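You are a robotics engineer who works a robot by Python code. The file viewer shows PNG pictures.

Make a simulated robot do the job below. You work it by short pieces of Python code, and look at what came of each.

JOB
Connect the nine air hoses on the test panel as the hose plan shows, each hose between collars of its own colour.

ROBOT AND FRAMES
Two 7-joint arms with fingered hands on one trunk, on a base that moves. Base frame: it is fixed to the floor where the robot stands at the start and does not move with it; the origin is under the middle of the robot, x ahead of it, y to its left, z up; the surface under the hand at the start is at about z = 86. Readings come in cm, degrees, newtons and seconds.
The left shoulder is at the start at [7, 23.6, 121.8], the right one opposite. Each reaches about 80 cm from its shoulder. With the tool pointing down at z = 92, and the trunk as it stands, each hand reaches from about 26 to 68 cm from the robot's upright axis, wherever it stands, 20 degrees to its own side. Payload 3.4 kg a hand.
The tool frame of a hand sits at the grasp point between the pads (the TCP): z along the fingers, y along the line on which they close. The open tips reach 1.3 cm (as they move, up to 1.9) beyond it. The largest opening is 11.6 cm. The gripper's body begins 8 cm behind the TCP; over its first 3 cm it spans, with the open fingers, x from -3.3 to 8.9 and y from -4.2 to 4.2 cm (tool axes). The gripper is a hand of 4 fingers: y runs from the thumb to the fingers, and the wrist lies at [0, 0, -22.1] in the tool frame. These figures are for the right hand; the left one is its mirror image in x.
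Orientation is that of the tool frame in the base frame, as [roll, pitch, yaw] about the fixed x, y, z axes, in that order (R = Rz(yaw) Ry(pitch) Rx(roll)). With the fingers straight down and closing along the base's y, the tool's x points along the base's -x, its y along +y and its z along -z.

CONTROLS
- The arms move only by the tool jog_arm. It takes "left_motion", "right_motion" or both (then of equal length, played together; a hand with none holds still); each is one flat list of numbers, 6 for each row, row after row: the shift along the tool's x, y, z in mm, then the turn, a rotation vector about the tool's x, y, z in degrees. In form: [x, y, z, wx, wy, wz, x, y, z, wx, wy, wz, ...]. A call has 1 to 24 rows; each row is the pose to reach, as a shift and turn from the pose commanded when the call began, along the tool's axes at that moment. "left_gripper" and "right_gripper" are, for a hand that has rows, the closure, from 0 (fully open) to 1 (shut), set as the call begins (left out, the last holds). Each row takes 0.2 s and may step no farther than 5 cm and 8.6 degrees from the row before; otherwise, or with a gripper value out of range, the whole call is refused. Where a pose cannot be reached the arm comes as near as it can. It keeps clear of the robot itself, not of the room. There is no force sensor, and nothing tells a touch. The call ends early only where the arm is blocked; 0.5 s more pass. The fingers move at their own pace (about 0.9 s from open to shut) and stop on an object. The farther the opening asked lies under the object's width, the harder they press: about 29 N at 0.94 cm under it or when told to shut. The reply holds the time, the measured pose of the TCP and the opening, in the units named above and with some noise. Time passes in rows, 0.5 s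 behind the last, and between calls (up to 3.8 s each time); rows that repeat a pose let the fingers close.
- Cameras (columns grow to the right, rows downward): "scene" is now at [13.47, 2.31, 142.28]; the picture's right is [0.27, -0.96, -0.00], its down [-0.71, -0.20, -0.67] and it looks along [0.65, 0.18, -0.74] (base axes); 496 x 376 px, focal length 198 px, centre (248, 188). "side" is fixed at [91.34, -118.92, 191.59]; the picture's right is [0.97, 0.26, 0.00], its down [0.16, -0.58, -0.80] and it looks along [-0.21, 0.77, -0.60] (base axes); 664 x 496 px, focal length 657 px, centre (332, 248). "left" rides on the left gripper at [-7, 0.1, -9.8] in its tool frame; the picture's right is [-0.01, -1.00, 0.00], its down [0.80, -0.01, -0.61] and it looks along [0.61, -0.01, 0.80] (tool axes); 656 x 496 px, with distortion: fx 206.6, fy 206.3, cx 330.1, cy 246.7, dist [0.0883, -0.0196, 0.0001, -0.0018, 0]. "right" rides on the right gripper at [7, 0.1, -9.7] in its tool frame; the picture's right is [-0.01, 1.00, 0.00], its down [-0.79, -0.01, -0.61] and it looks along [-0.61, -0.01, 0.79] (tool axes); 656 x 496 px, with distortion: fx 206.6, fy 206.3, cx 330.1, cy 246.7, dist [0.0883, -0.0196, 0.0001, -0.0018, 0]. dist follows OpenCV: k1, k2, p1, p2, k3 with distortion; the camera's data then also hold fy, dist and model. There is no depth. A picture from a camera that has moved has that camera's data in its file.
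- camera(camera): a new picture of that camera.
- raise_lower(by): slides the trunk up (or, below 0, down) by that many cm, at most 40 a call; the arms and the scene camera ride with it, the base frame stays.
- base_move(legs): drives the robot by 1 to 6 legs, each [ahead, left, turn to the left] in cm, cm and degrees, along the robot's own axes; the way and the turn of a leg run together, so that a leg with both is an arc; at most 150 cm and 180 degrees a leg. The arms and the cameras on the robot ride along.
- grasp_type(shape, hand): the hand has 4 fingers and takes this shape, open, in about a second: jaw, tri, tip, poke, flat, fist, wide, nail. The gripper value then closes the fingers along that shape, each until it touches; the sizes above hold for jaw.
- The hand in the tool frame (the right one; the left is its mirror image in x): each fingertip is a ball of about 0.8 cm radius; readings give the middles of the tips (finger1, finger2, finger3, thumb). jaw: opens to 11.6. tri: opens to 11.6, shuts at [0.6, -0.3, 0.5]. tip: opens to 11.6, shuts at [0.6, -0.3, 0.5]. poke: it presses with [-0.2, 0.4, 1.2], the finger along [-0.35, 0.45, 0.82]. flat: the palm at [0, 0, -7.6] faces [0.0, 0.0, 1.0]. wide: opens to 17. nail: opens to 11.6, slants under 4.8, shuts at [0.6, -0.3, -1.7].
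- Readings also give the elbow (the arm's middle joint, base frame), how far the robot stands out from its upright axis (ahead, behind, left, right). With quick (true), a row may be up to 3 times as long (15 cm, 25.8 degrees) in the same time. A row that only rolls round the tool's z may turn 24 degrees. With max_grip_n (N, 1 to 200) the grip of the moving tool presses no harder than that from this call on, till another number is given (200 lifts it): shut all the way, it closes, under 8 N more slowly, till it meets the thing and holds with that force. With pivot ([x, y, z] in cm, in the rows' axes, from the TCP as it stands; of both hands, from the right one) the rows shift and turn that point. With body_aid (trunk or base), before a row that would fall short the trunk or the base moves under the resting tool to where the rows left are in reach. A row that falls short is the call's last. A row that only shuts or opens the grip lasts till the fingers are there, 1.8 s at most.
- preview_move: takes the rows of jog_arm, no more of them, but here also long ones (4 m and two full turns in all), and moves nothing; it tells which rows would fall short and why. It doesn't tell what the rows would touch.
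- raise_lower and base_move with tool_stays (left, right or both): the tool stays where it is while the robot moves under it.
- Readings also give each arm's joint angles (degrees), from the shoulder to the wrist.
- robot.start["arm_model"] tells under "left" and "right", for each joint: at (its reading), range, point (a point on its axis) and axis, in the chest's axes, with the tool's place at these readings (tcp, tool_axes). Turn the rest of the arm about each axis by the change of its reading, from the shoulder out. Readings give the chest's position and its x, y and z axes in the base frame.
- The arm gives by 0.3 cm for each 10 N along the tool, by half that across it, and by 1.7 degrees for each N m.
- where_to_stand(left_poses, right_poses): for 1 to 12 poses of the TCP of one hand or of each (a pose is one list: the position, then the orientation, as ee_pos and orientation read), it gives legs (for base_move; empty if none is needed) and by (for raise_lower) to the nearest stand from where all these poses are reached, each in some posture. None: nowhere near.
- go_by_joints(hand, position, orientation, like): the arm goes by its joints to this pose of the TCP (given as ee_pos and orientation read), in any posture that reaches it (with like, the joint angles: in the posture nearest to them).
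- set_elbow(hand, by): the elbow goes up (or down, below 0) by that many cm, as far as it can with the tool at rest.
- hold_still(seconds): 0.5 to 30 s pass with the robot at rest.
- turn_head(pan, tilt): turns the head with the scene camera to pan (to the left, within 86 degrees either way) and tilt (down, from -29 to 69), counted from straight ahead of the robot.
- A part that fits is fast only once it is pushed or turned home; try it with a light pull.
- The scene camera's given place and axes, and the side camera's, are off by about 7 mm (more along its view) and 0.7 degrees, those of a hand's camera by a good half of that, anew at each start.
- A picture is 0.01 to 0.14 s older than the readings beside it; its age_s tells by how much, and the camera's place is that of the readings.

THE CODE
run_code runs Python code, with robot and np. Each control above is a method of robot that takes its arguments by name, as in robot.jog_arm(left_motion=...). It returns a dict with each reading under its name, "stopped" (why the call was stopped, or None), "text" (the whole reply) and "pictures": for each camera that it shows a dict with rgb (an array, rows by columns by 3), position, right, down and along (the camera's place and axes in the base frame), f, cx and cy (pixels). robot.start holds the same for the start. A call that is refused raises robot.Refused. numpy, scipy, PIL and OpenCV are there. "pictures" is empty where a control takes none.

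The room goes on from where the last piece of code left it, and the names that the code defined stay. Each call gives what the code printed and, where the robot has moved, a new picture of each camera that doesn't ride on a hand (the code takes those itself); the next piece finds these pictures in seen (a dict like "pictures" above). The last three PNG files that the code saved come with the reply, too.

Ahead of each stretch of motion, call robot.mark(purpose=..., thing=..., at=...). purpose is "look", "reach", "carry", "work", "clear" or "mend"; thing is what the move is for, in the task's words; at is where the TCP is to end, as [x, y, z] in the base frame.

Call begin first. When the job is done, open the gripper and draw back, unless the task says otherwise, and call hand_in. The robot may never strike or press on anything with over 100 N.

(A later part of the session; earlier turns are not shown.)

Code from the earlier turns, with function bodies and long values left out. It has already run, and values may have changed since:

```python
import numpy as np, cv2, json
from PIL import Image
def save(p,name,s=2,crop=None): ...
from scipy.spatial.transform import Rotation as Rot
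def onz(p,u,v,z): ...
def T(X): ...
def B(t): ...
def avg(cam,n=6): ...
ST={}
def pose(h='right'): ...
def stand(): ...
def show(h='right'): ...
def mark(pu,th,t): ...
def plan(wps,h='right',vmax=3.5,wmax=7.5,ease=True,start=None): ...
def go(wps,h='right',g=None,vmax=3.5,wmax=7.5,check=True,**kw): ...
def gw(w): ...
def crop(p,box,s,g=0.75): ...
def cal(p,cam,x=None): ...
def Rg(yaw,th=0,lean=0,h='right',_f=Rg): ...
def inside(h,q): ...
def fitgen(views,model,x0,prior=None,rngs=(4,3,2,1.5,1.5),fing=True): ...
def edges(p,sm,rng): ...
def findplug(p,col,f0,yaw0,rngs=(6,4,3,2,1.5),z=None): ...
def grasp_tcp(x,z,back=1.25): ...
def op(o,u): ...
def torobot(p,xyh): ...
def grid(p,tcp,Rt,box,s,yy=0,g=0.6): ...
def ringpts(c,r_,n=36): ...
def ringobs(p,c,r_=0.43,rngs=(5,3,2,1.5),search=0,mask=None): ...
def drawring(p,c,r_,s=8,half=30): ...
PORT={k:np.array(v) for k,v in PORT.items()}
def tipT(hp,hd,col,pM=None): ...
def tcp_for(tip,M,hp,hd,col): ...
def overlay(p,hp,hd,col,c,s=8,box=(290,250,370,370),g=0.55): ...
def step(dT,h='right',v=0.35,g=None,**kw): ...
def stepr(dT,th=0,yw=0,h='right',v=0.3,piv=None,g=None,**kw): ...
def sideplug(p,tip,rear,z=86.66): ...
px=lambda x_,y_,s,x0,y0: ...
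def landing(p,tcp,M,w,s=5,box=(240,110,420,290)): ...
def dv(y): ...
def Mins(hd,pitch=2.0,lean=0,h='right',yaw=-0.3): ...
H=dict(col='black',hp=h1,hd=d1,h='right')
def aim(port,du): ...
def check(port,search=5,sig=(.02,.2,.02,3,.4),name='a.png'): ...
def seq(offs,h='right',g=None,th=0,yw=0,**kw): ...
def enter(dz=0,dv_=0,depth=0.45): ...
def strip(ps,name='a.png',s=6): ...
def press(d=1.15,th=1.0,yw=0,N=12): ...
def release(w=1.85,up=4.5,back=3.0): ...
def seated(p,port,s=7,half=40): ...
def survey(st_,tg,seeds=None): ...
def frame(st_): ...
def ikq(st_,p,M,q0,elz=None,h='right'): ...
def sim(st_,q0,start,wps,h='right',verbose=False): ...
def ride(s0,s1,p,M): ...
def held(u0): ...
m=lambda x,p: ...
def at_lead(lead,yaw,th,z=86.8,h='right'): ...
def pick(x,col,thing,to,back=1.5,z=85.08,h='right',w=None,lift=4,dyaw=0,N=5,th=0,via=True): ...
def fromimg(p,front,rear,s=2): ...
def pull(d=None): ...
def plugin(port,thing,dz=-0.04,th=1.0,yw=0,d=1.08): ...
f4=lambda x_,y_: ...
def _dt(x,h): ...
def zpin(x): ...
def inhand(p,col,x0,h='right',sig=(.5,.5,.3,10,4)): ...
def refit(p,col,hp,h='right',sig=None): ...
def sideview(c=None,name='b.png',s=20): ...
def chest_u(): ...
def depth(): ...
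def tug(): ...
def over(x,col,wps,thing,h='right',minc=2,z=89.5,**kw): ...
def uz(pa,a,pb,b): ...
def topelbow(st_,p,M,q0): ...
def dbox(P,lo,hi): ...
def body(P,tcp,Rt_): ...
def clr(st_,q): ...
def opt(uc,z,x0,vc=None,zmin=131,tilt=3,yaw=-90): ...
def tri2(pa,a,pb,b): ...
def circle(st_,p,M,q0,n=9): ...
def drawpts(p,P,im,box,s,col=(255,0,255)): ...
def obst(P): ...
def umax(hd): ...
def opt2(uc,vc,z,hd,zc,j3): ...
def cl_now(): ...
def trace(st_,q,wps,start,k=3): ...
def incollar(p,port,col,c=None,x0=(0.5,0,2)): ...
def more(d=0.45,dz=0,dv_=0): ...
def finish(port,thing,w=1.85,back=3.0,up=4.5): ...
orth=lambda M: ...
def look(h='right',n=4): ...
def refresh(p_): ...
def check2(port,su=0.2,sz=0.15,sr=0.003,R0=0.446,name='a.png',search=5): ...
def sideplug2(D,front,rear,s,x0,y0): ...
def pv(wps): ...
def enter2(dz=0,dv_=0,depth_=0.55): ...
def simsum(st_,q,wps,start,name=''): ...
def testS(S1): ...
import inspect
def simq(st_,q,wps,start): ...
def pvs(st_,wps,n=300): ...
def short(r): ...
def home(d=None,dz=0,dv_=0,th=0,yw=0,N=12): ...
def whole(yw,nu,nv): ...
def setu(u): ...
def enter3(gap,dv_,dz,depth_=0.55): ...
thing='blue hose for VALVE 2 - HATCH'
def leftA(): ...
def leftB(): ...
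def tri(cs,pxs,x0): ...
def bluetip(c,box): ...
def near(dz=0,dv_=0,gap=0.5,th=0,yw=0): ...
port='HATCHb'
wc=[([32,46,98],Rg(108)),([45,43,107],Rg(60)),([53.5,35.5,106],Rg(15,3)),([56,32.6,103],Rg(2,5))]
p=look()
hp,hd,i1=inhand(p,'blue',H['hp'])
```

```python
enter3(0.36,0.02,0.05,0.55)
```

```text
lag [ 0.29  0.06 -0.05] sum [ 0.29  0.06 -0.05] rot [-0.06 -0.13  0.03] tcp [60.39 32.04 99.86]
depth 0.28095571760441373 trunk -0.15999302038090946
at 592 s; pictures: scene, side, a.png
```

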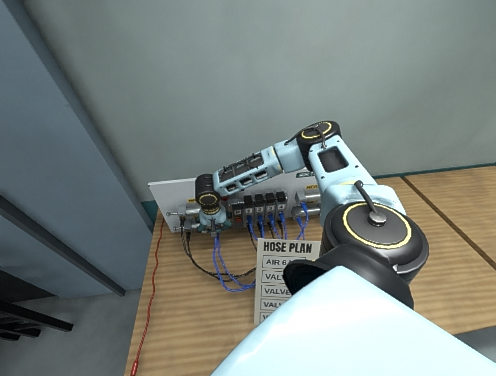

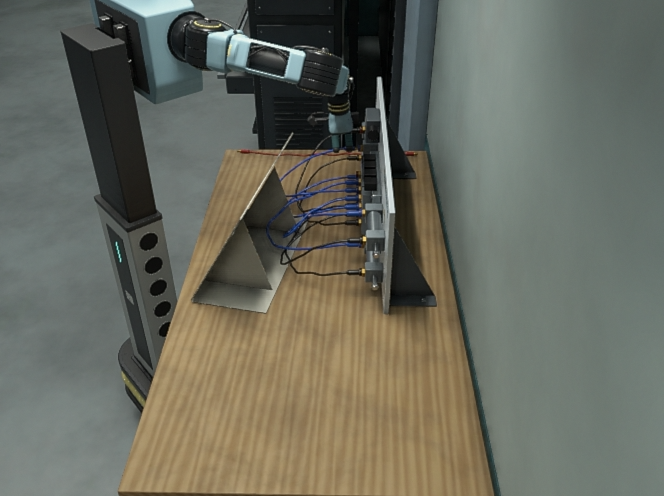

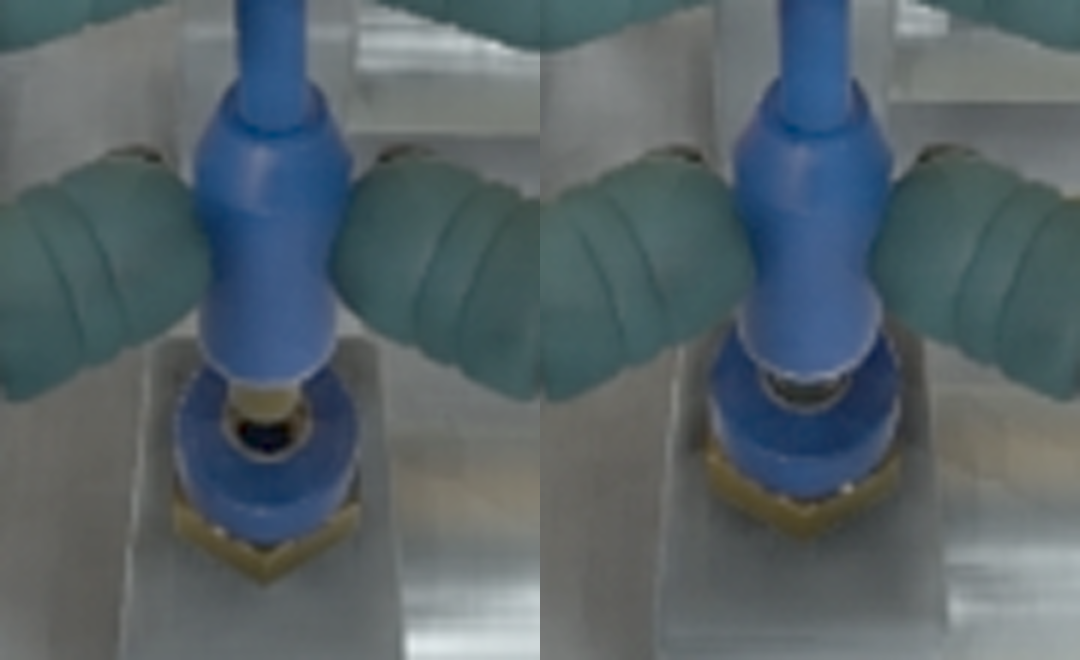

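```python
home(d=1.42,dv_=-0.02)
```

```text
lag [ 0.32 -0.14  0.02] sum [ 0.61 -0.08 -0.03] rot [-0.05 -0.16 -0.11] tcp [61.51 32.18 99.81]
depth 1.38 trunk -0.46
at 593 s; pictures: scene, side, a.png
```

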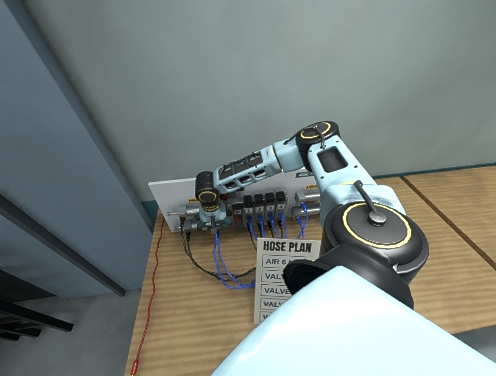

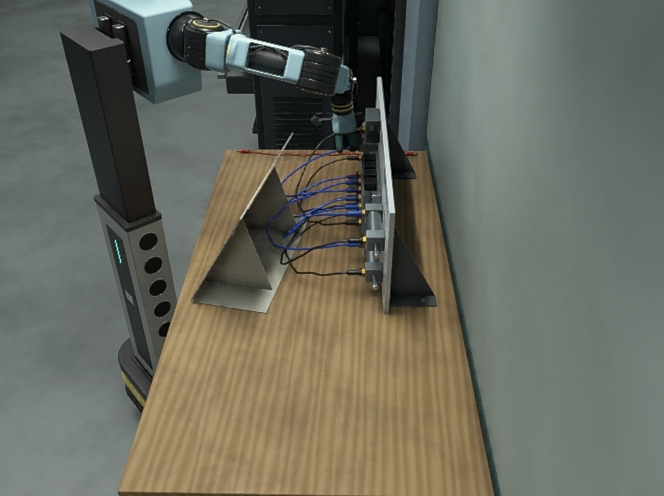

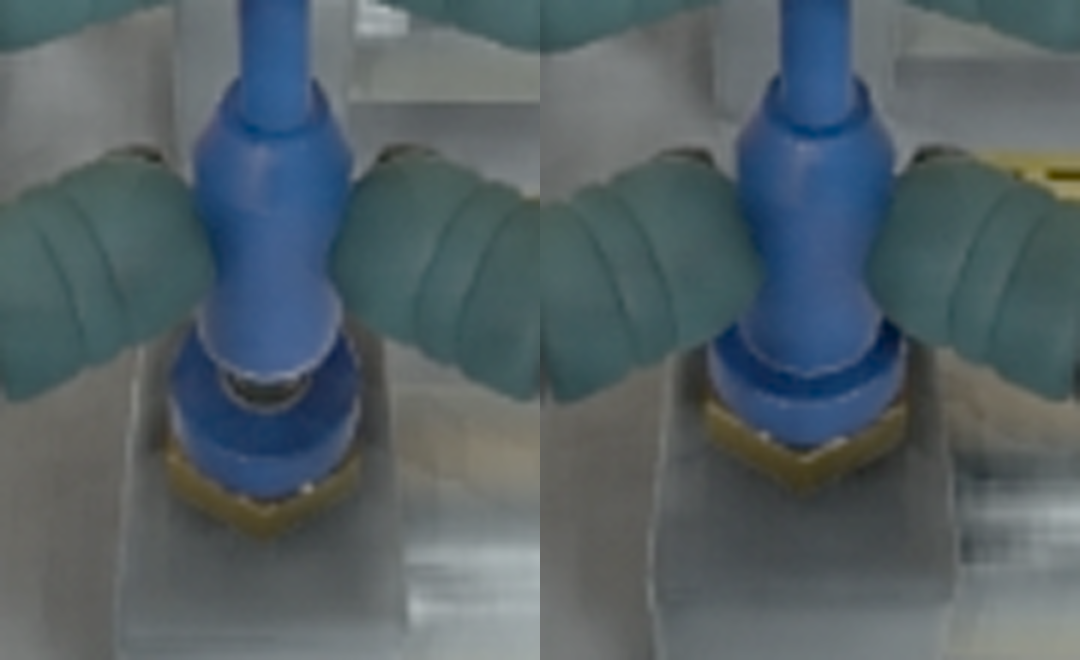

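```python
ok=finish(port,thing,w=1.8,back=3.0,up=4.5); print(cl_now())
if not ok: strip([H['v2'],H['v3']])
```

```text
lag [-0.98  0.12  0.  ] sum [-0.38  0.04 -0.03] rot [-0.14  0.23  0.23] tcp [61.12 31.98 99.88]
gave 0.2 trunk 0.24
True
t 596.4 right tcp(T) [ 57.67  32.02 104.26] w 1.89 q [  84.   65. -106.  115.   72.  -71.    4.] el [ 54.   3. 137.] stand [  7.5  24.9  40.7 139. ]
{'panel': 4.1, 'gus': 16.5, 'wall': 28.0, 'sign': 9.4}
at 596 s; pictures: scene, side, a.png, b.png
```

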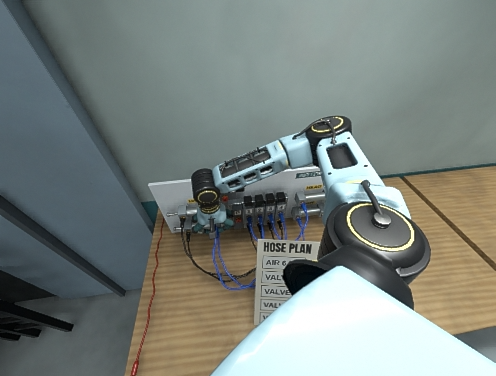

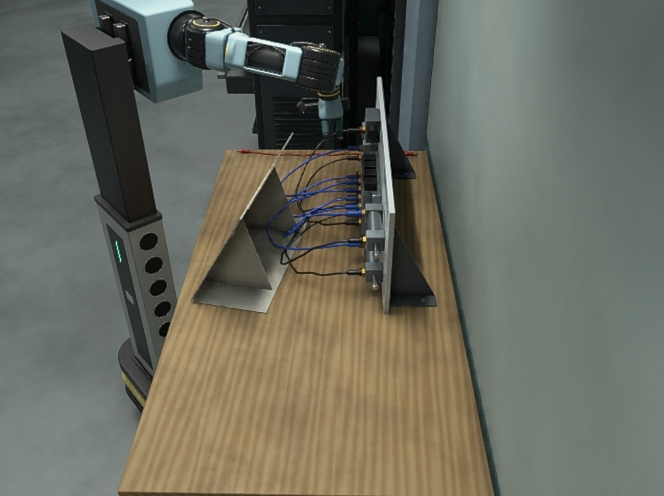

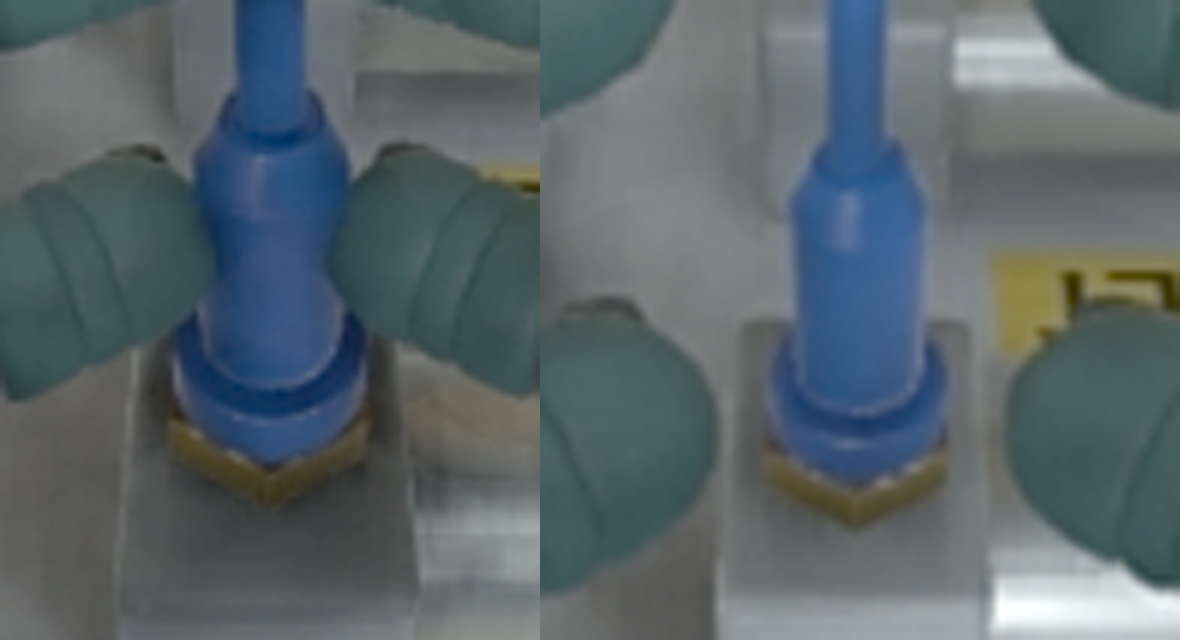

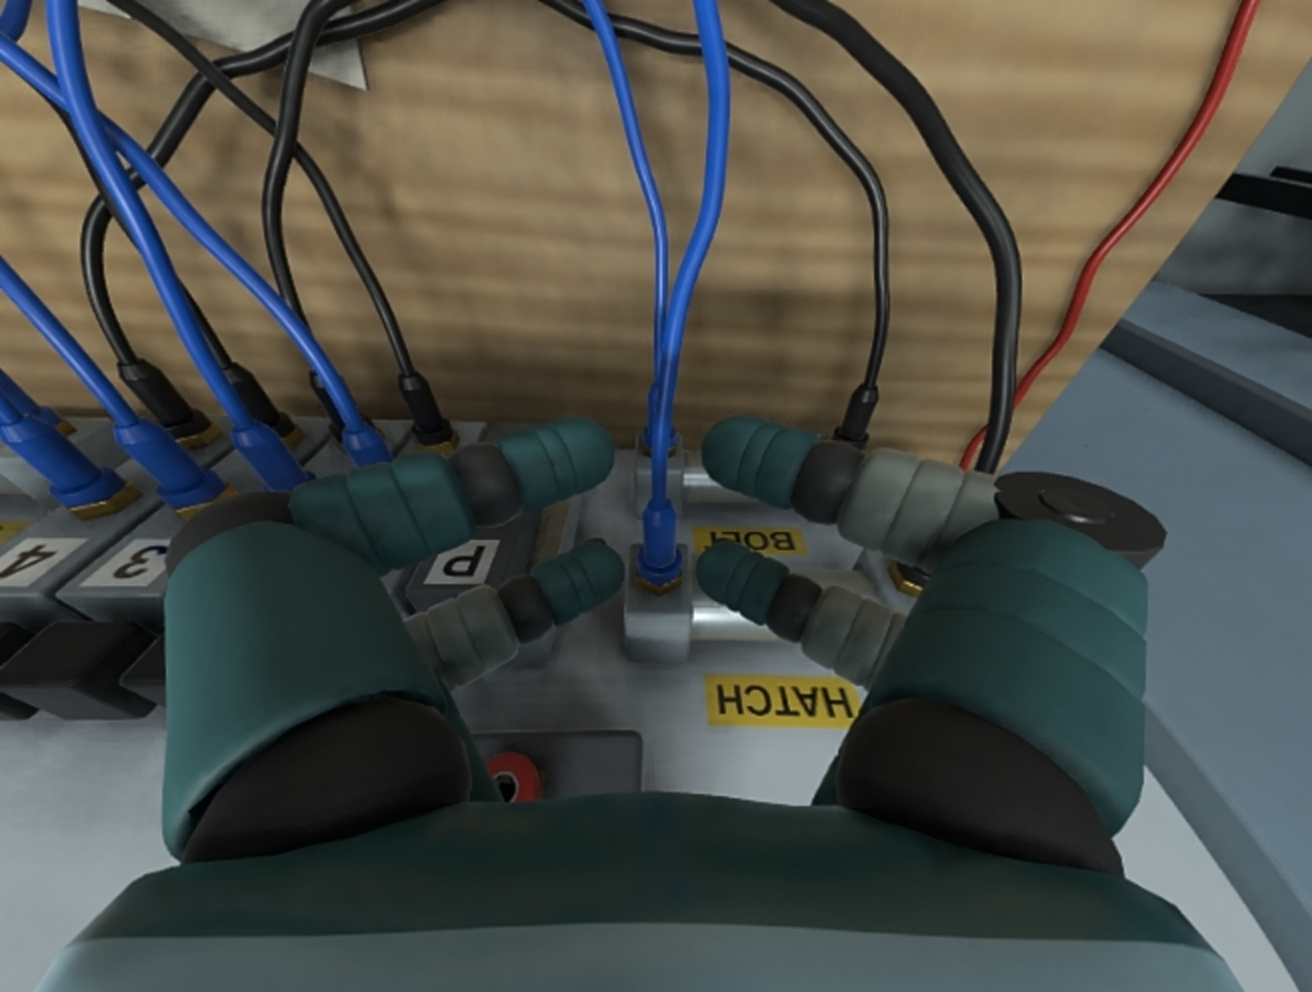

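```python
PORT['HATCHb']=np.array([64.45,32.22,101.6])
src=inspect.getsource(fitgen); print(src[:2500])
import re
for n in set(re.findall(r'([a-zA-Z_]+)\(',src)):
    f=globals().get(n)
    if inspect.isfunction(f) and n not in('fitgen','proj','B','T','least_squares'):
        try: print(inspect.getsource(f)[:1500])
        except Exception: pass
D=cal(avg('side',10),'side'); Sc=cal(avg('scene',8),'scene')
Image.fromarray(np.hstack([crop(D,(220,130,290,200),10,0.7),crop(Sc,(105,306,175,376),10,0.7)])).save('a.png')
```

```text
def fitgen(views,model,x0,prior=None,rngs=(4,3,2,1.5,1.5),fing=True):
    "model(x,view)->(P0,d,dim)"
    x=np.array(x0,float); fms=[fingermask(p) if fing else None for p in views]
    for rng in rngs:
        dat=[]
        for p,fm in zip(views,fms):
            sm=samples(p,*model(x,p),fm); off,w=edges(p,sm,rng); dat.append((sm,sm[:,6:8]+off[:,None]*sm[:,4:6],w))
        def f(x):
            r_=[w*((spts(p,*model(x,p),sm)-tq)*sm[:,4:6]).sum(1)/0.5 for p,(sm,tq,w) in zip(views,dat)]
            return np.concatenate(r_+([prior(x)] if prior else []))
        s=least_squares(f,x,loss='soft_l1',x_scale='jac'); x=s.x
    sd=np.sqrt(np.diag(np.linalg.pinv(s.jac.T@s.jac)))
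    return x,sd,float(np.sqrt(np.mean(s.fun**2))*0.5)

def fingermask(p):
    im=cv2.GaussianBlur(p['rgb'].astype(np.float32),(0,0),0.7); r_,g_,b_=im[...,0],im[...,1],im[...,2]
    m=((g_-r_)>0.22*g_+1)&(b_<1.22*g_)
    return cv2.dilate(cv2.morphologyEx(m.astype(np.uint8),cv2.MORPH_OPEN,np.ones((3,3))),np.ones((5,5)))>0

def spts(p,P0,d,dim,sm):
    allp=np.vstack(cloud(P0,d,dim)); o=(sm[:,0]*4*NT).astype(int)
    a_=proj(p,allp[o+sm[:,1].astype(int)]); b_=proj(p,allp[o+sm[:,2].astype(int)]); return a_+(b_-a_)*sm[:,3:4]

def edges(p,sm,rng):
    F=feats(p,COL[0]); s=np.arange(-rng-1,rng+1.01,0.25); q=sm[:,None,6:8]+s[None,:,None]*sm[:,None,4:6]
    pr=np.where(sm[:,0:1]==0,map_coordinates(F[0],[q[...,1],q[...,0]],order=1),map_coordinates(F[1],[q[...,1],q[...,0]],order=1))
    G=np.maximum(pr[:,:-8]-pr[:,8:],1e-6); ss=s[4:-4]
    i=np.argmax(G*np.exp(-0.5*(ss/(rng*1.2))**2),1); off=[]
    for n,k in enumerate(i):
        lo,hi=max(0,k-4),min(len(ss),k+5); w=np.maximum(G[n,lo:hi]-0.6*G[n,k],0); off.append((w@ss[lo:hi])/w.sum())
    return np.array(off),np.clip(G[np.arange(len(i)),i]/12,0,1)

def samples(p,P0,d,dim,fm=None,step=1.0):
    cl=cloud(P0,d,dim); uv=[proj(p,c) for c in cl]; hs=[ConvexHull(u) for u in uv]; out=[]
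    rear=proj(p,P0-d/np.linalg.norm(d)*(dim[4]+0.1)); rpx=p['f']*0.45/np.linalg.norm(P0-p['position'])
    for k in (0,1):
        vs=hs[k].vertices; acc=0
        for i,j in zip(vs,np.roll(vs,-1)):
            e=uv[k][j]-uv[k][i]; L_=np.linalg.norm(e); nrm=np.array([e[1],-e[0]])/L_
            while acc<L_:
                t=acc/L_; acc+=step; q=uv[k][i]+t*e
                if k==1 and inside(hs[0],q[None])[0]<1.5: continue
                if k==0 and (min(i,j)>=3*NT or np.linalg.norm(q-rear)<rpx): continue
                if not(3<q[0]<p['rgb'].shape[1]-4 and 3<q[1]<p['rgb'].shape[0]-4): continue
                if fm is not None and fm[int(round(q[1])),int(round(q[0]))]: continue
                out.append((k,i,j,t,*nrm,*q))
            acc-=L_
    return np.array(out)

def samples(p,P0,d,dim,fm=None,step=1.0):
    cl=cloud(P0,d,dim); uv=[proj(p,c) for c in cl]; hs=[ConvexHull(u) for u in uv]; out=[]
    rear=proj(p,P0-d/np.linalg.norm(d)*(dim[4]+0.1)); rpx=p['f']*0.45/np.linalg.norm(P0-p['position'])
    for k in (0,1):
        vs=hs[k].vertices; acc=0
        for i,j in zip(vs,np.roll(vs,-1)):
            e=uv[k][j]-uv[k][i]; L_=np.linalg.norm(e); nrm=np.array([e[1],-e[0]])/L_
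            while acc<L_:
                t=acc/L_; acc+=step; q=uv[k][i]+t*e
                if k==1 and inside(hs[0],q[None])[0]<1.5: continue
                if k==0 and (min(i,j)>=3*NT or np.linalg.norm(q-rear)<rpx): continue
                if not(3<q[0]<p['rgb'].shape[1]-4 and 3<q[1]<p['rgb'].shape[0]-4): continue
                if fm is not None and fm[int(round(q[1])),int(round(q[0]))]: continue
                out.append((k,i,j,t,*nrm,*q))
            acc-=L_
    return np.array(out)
at 596 s; pictures: a.png
```

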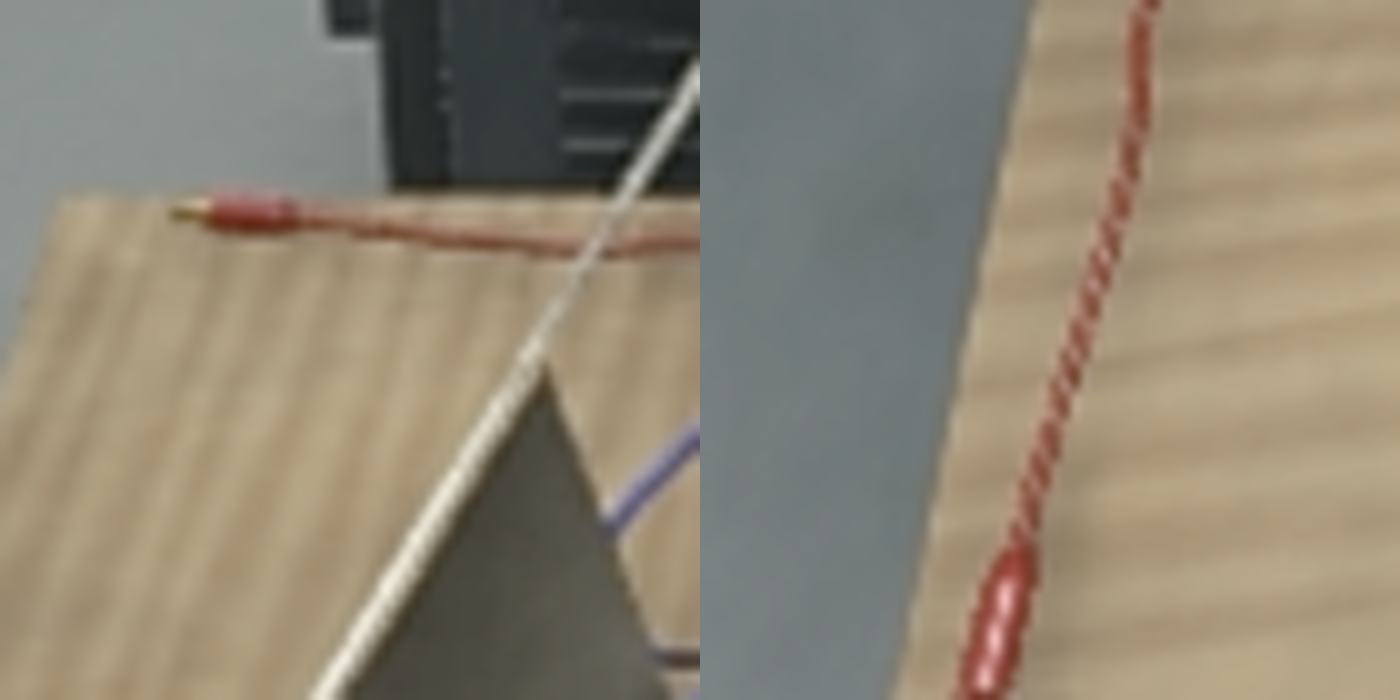

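```python
x=sideplug2(D,(205,214),(300,218),10,220,130); print(x, T(onz(Sc,*px(1022-700,545,10,105,306),86.66)),T(onz(Sc,*px(983-700,690,10,105,306),86.66)))
thing='red hose for AIR 6 bar - P'
wr=[([55.5,36,107],Rg(10,2)),([48,44,107],Rg(70)),([37,53,98],Rg(145))]
wd=[(grasp_tcp(x,89.5,1.5),Rg(x[2])),(grasp_tcp(x,84.95,1.6),Rg(x[2]))]
wc=[(grasp_tcp(x,89,1.6),Rg(x[2])),([34,55,106],Rg(150)),([42,53,124],Rg(90)),([49,49,138],Rg(20,4,4)),([47,43,144],Rg(-30,2,12)),([44,37.5,140],Rg(-42,0,10)),([45.5,36,134],Rg(-42,0,6)),([51,31,126],Rg(-42)),([57,25.5,117],Rg(-42)),([58.3,23.6,103],Rg(-25,3)),([60.5,23.65,96],Rg(0,6))]
print(short(pvs(stand(),wr+wd+wc)))
q1,e1=simsum(stand(),np.array(ST['right_joint angles']),wr+wd,pose(),'reach'); q2=trace(stand(),q1,wc,e1,4)
```

```text
[ 25.95  57.23 175.82] [28.95 57.2  86.66] [25.99 57.57 86.66]
OK
reach {'err': 0.0, 'panel': 4.5, 'gus': 16.0, 'wall': 26.6, 'sign': 11.2} lim [84.  6. 30. 31. 81. 39. 19.] j6 57.0 q [  57.  -17. -117.   44.   77.  -57. -153.] el [ 37.  33. 124.]
[29. 57. 87.] [  60.  -14. -116.   51.   77.  -59. -149.] 0.0 [ 38.  33. 125.] {'panel': 21.8, 'gus': 32.5, 'wall': 43.5, 'sign': 13.1}
[ 32.  56. 100.] [  78.   -0. -107.   81.   81.  -72. -124.] 0.0 [ 46.  31. 133.] {'panel': 19.9, 'gus': 31.2, 'wall': 35.7, 'sign': 16.2}
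[ 36.  54. 112.] [  89.   10.  -98.   93.   89.  -82. -101.] 0.0 [ 50.  28. 138.] {'panel': 22.3, 'gus': 31.2, 'wall': 31.9, 'sign': 20.4}
[ 40.  54. 120.] [ 97.  16. -92.  93.  97. -90. -77.] 0.0 [ 52.  25. 142.] {'panel': 24.9, 'gus': 34.1, 'wall': 30.5, 'sign': 23.1}
[ 44.  52. 128.] [104.  21. -89.  90. 103. -95. -53.] 0.0 [ 52.  23. 146.] {'panel': 27.5, 'gus': 36.2, 'wall': 29.9, 'sign': 24.6}
[ 48.  51. 134.] [111.  25. -87.  87. 107. -99. -30.] 0.0 [ 52.  20. 148.] {'panel': 30.8, 'gus': 38.5, 'wall': 29.7, 'sign': 25.3}
[ 49.  49. 139.] [ 118.   29.  -87.   87.  110. -102.   -3.] 0.0 [ 52.  18. 151.] {'panel': 33.2, 'gus': 42.2, 'wall': 30.1, 'sign': 25.7}
[ 48.  46. 143.] [ 125.   34.  -87.   93.  114. -103.   29.] 0.0 [ 51.  15. 153.] {'panel': 35.1, 'gus': 47.2, 'wall': 30.7, 'sign': 25.8}
[ 44.  38. 141.] [ 131.   47.  -88.  115.  120. -101.   63.] 0.0 [ 52.   8. 153.] {'panel': 34.6, 'gus': 47.0, 'wall': 30.3, 'sign': 25.8}
[ 49.  33. 129.] [120.  62. -98. 126. 110. -96.  56.] 0.0 [ 53.   3. 146.] {'panel': 26.3, 'gus': 35.8, 'wall': 28.9, 'sign': 24.3}
[ 56.  26. 119.] [ 111.   80. -108.  125.   95.  -90.   37.] 0.0 [ 51.  -4. 141.] {'panel': 13.8, 'gus': 27.4, 'wall': 27.7, 'sign': 15.7}
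[ 58.  24. 105.] [  97.   79. -119.  120.   77.  -71.   22.] 0.0 [ 51.  -4. 138.] {'panel': 2.3, 'gus': 21.9, 'wall': 26.5, 'sign': 6.8}
[60. 24. 97.] [  87.   70. -126.  109.   68.  -55.    1.] 0.0 [ 53.  -0. 137.] {'panel': 1.2, 'gus': 20.2, 'wall': 25.7, 'sign': 6.5}
[60. 24. 96.] [  87.   70. -126.  108.   67.  -53.   -1.] 0.0 [ 53.   0. 137.] {'panel': 1.0, 'gus': 20.0, 'wall': 25.5, 'sign': 6.8}
at 596 s; pictures: scene, side
```

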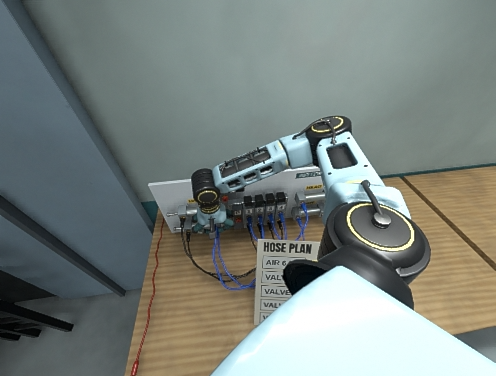

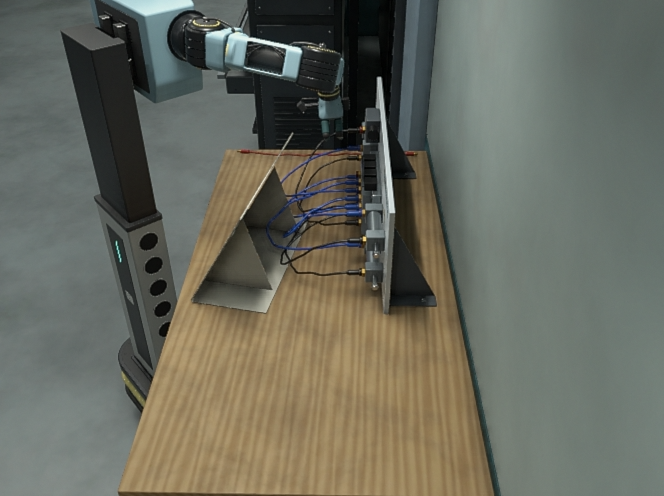

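```python
x[1]=57.35; x[2]=174.5
x=over(x,'red',wr,thing,minc=0.5,g=gw(1.9),max_grip_n=200); print(cl_now())
```

```text
(array([12.55, 13.39]), array([  58.,  -16., -117.,   47.,   76.,  -57., -149.]), np.float64(0.0))
t 603.2 right tcp(T) [29.14 56.81 89.71] w 1.92 q [  66.  -10. -115.   63.   76.  -62. -142.] el [ 41.  33. 127.] stand [  7.5  24.9  40.7 138.9]
plug [ 25.98  57.76 174.29] rms 0.25
{'panel': 20.4, 'gus': 31.3, 'wall': 41.1, 'sign': 13.2}
at 603 s; pictures: scene, side, a.png
```

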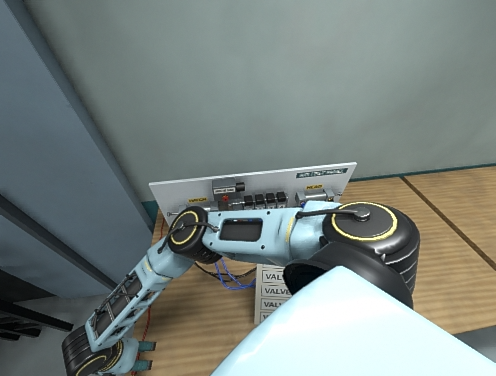

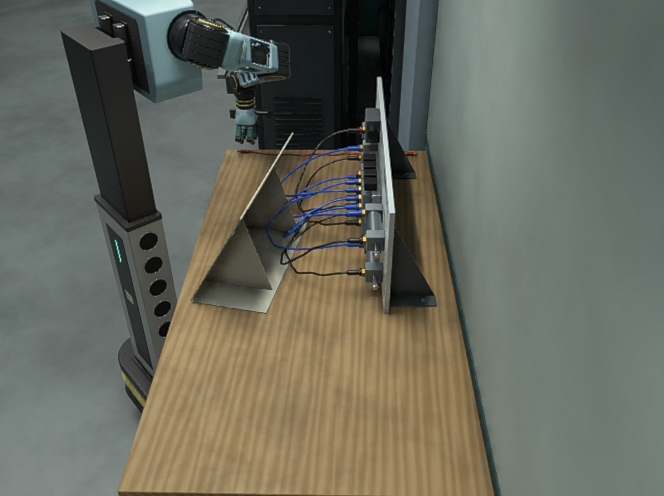

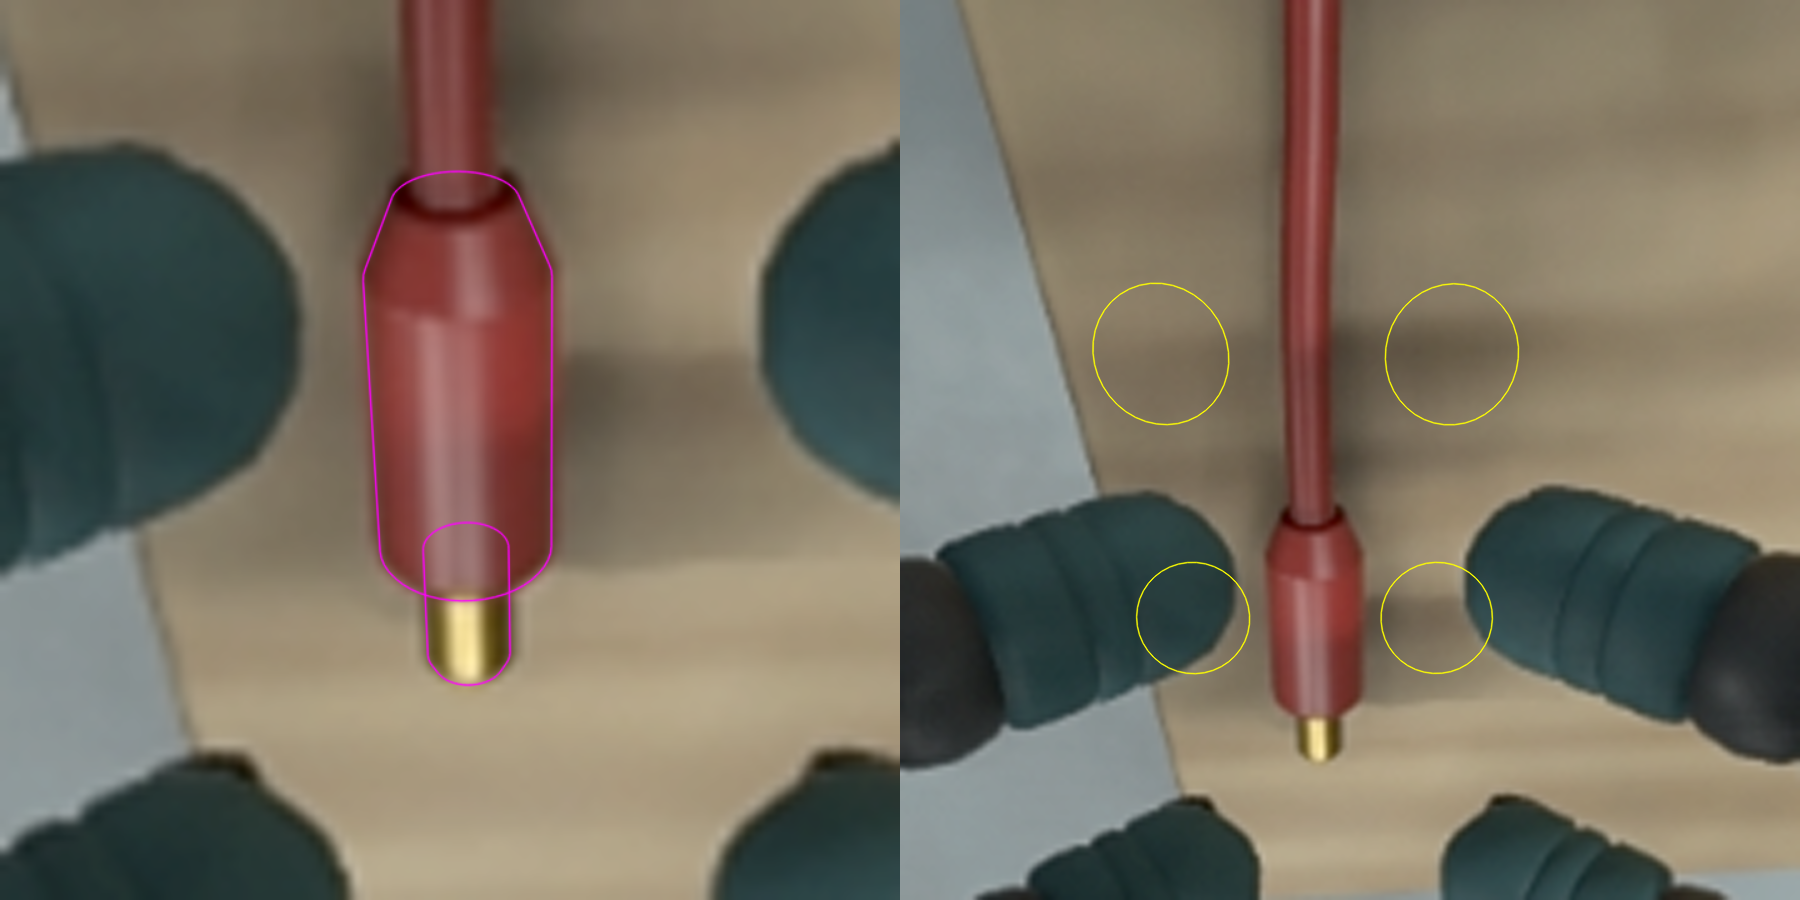

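```python
pick(x,'red',thing,PORT['P']+[-4.5,0,-1.6],back=1.65,z=84.95); show()
```

```text
down err [-0.06  0.04  0.12]
[[1.88, 0.99, -1.77], [-1.88, 1.44, -1.8], [-1.88, -1.43, -1.83], [1.91, -0.8, -1.83]]
[[1.88, 0.94, -1.82], [-1.9, 1.29, -1.85], [-1.9, -1.35, -1.72], [1.98, -0.81, -1.76]]
inhand [-3.48  0.06 -1.5  -1.54 -1.27] rms 0.34
t 608.6 right tcp(T) [29.54 57.5  88.62] w 0.35 q [  64.  -12. -116.   58.   76.  -61. -144.] el [ 40.  33. 126.] stand [  7.5  24.9  40.7 138.8]
at 609 s; pictures: scene, side, a.png
```

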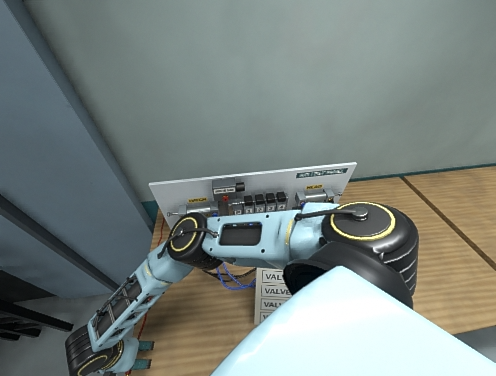

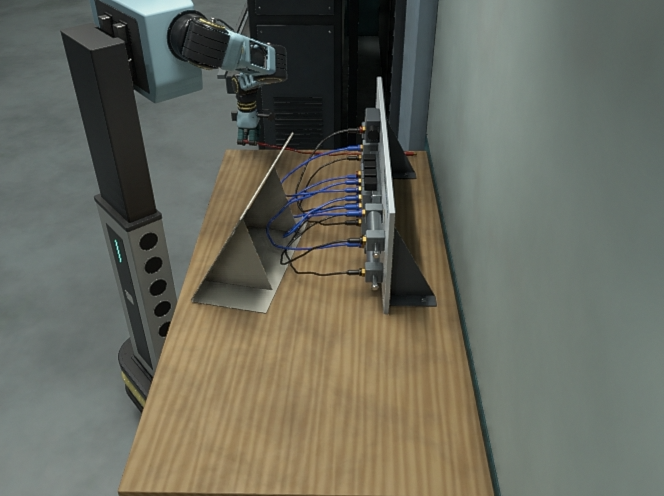

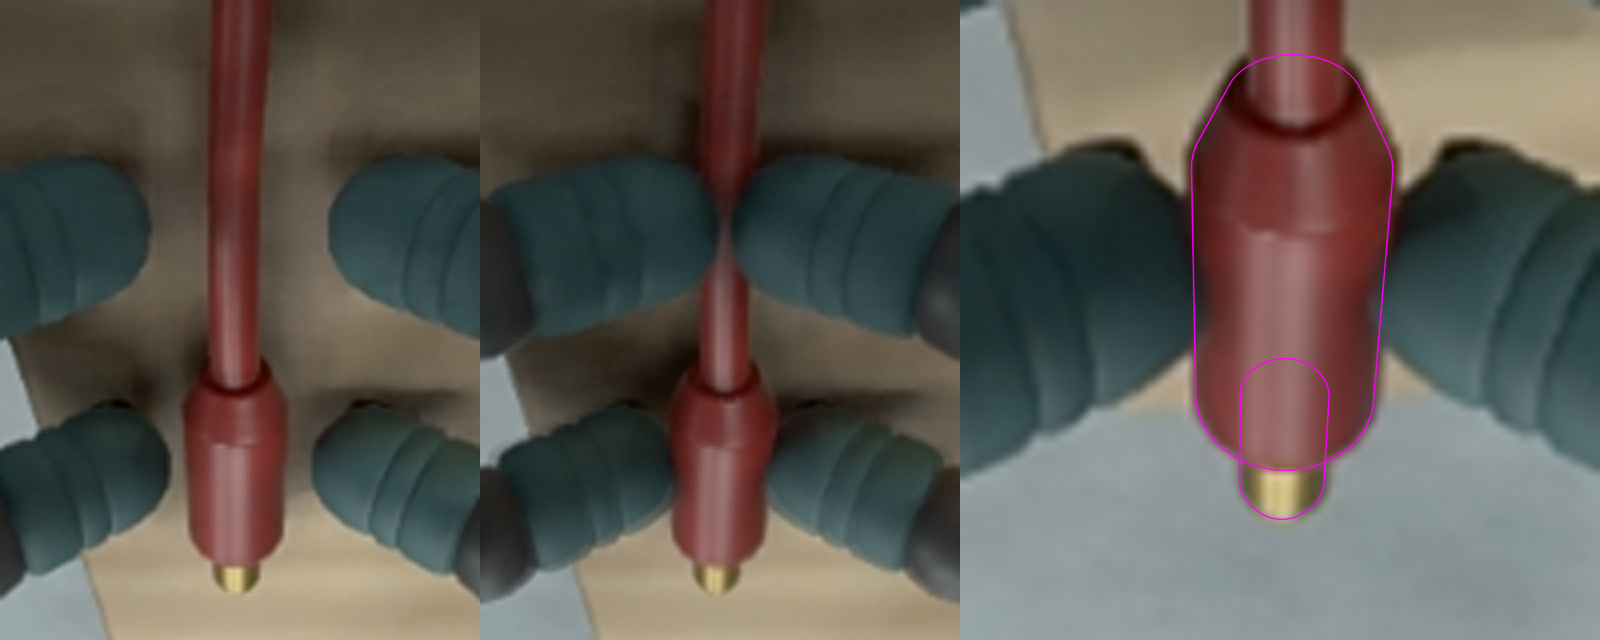

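```python
port='P'; mark('carry',thing,PORT[port]+[-6,0,-1.8])
w2=[([33,56.5,105],Rg(160)),([39,55,122],Rg(110)),([47,51,136],Rg(40,4,3)),([47.5,45,142.5],Rg(-25,2,10)),([43.5,41.5,142],Rg(-44,0,12))]
simsum(stand(),np.array(ST['right_joint angles']),w2,pose(),'up')
r=go(w2,vmax=3.0); show()
p=look(n=1); hp,hd,i1=inhand(p,'red',H['hp']); save(p,'b.png')
```

```text
up {'err': 0.0, 'panel': 20.1, 'gus': 31.0, 'wall': 30.3, 'sign': 13.7} lim [38. 12. 33. 36. 45. 13. 29.] j6 63.0 q [ 132.   39.  -90.  108.  119. -100.   67.] el [ 51.  11. 154.]
NOT MOVED right hand would fall short: row 15, 16, 17, 18 (row 15: joint 6, 7 at its end (1 is at the shoulder); short by 1.0 cm and 167.0 degrees; another posture of the arm reaches the last pose; with body_aid the robot looks for a place from which the rows are in reach)
right fingertips at the last pose, as now bent (base frame): [[30.9, 52.2, 143.9], [34.4, 50.7, 144.0], [33.1, 48.5, 143.4], [30.1, 50.8, 143.5]]
t 608.6 right tcp(T) [29.54 57.5  88.62] w 0.35 q [  64.  -12. -116.   58.   76.  -61. -144.] el [ 40.  33. 126.] stand [  7.5  24.9  40.7 138.8]
inhand [-3.48  0.06 -1.5  -1.55 -1.31] rms 0.35
at 609 s; pictures: scene, side, b.png
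```

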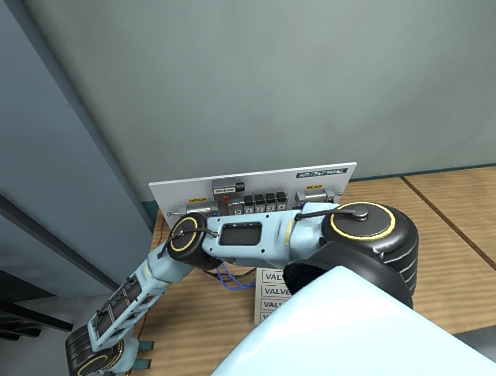

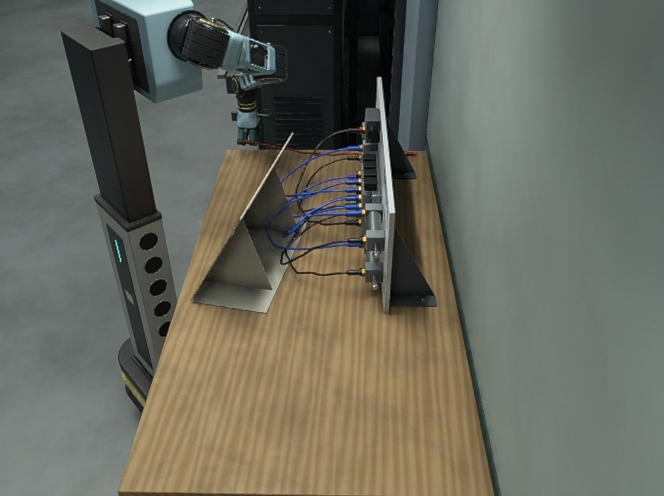

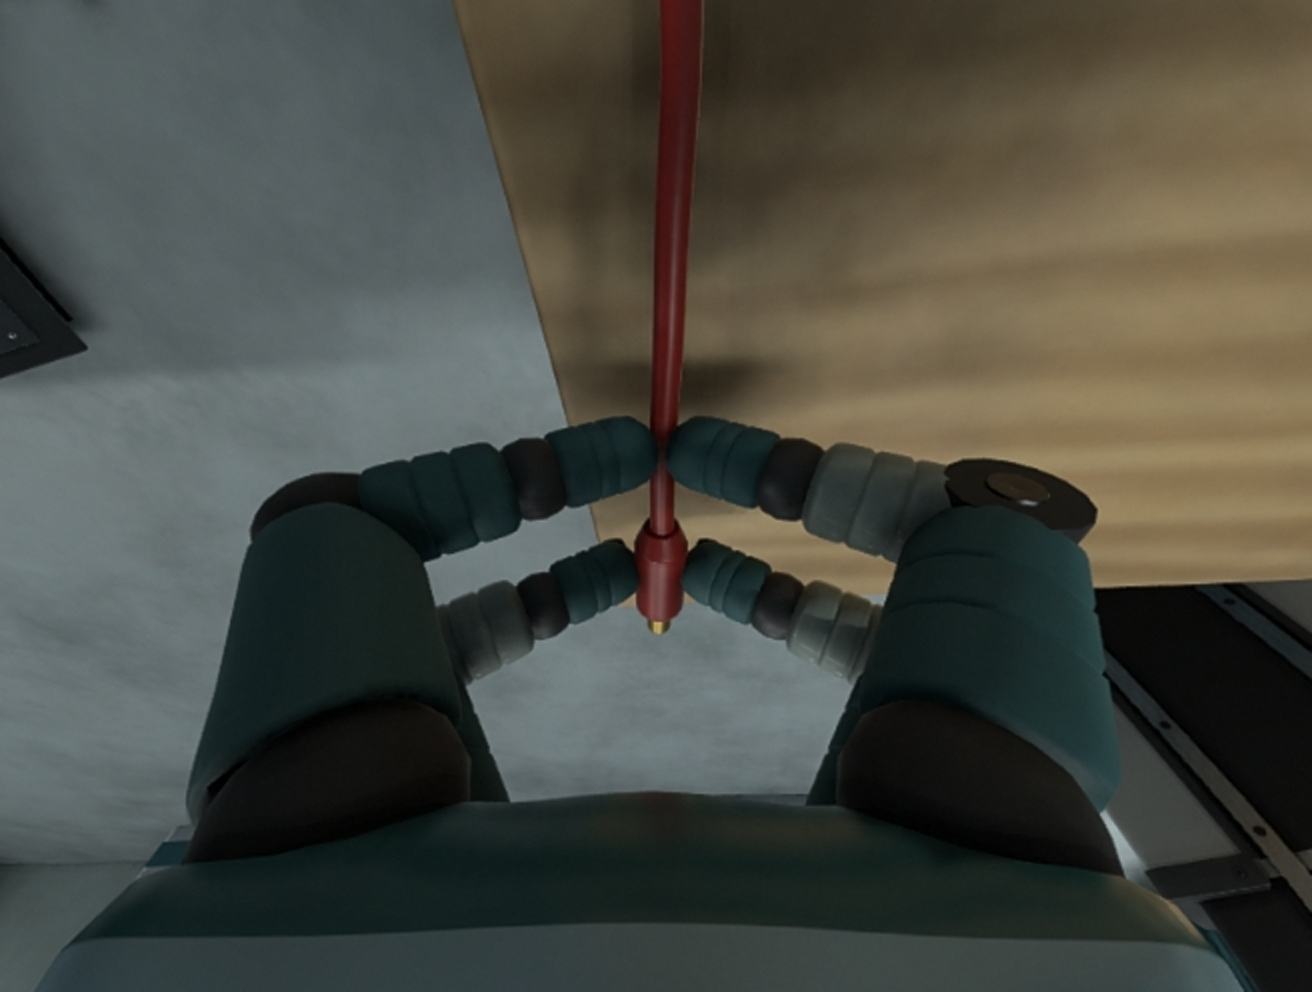

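```python
def rows_of(poses,p0,M0):
    out=[]; last=np.zeros(3)
    for p,M in poses:
        r_=np.degrees(Rot.from_matrix(M0.T@M).as_rotvec()); n=np.linalg.norm(r_)
        if n>1e-6:
            alt=r_*(n-360)/n
            if np.linalg.norm(alt-last)<np.linalg.norm(r_-last): r_=alt
        last=r_; out+=list(10*M0.T@(p-p0))+list(r_)
    return [float(x) for x in out]
ps=plan([(B(p_),M_) for p_,M_ in w2],'right',3.0); print(len(ps),np.round(rows_of(ps[:24],*pose())[-3:]))
if pv(w2):
    r=go(w2,vmax=3.0); show()
    p=look(n=1); hp,hd,i1=inhand(p,'red',H['hp']); save(p,'b.png')
```

```text
35 [  4.  -7. 144.]
every row is in reach
right fingertips at the last pose, as now bent (base frame): [[30.9, 52.2, 143.9], [34.4, 50.7, 144.0], [33.1, 48.5, 143.4], [30.1, 50.8, 143.5]]
t 617.5 right tcp(T) [ 43.72  41.35 142.07] w 0.37 q [ 132.   40.  -89.  109.  120. -100.   67.] el [ 51.  11. 154.] stand [  7.5  24.9  40.7 138.9]
inhand [-3.44  0.07 -1.4  -0.88 -4.6 ] rms 0.34
at 618 s; pictures: scene, side, b.png
```

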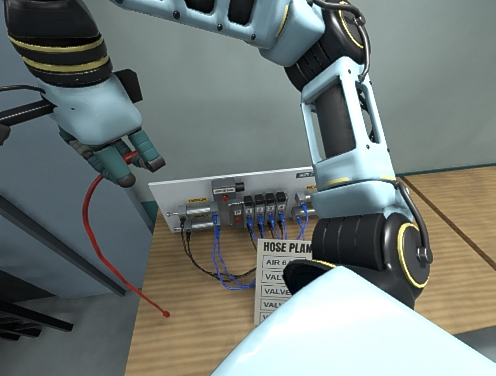

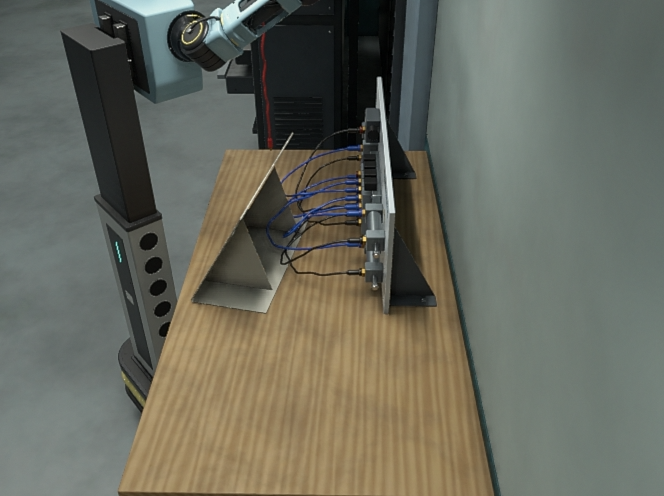

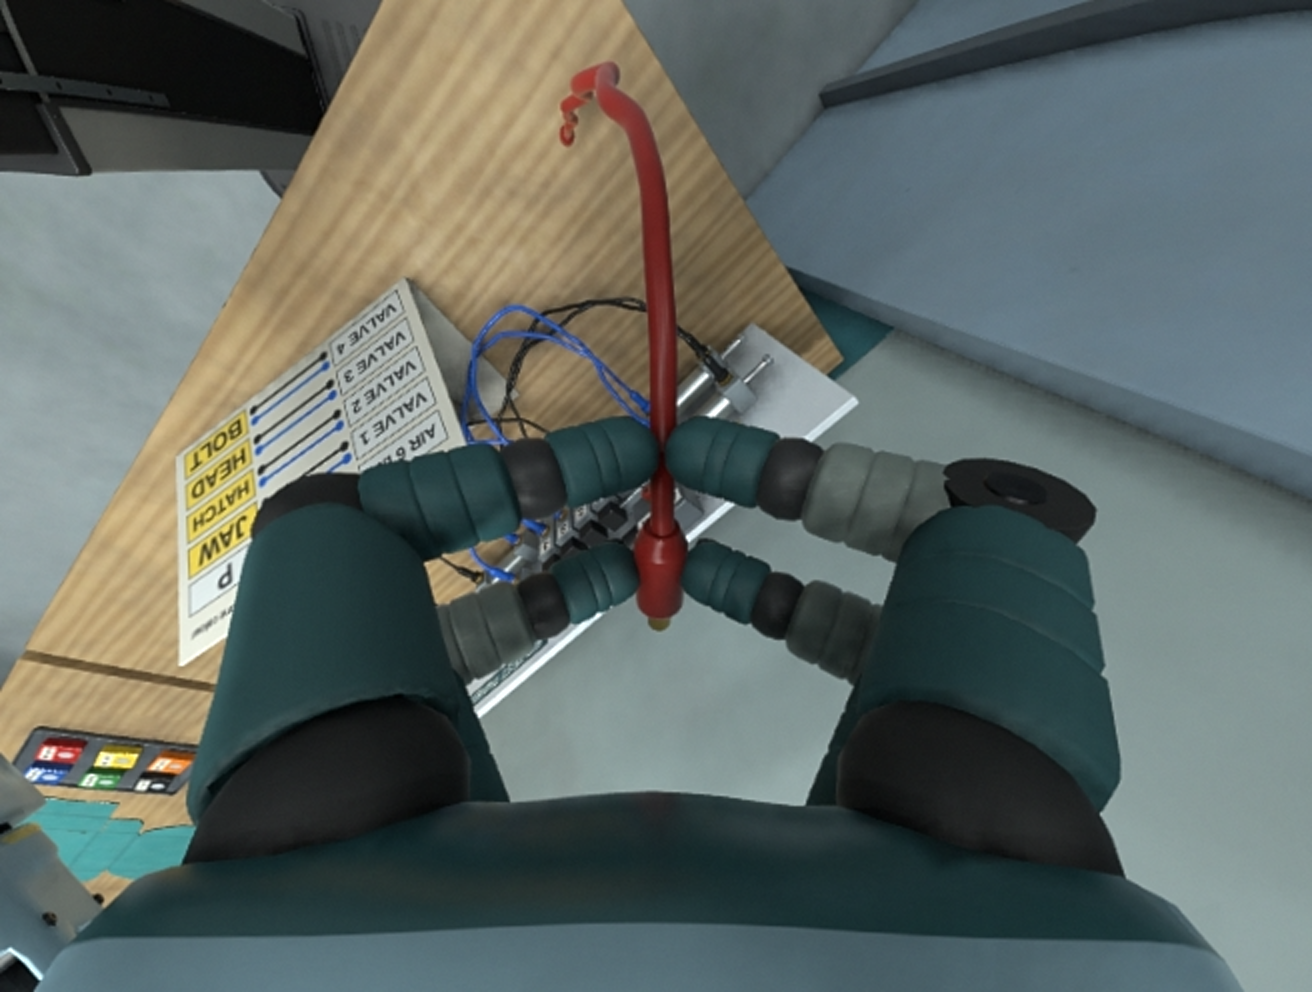

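```python
def redtip(c,box):
    im=c['rgb'].astype(int); m=(im[...,0]-im[...,1]>45)&(im[...,0]-im[...,2]>45); x0,y0,x1,y1=box; ys,xs=np.nonzero(m[y0:y1,x0:x1]); k=ys>=ys.max()-1; return xs[k].mean()+x0,ys.max()+y0
a_=cal(robot.camera(camera='side')['pictures']['side'],'side'); b_=cal(robot.camera(camera='scene')['pictures']['scene'],'scene')
pa=redtip(a_,(240,90,300,170)); pb=redtip(b_,(120,280,200,350)); print(pa,pb,tri([a_,b_],[pa,pb],[37,47,92.]))
print(tri([cal(seen['side'],'side'),cal(seen['scene'],'scene')],[redtip(seen['side'],(240,90,300,170)),redtip(seen['scene'],(120,280,200,350))],[37,47,92.]))
```

```text
(np.float64(267.0), np.int64(145)) (np.float64(163.66666666666666), np.int64(320)) (array([36.04, 48.88, 93.29]), array([-0.32,  0.14, -0.13, -0.26]))
(array([36.97, 48.46, 93.18]), array([-0.22,  0.1 , -0.09, -0.18]))
at 623 s; pictures: none, as the robot has not moved
```

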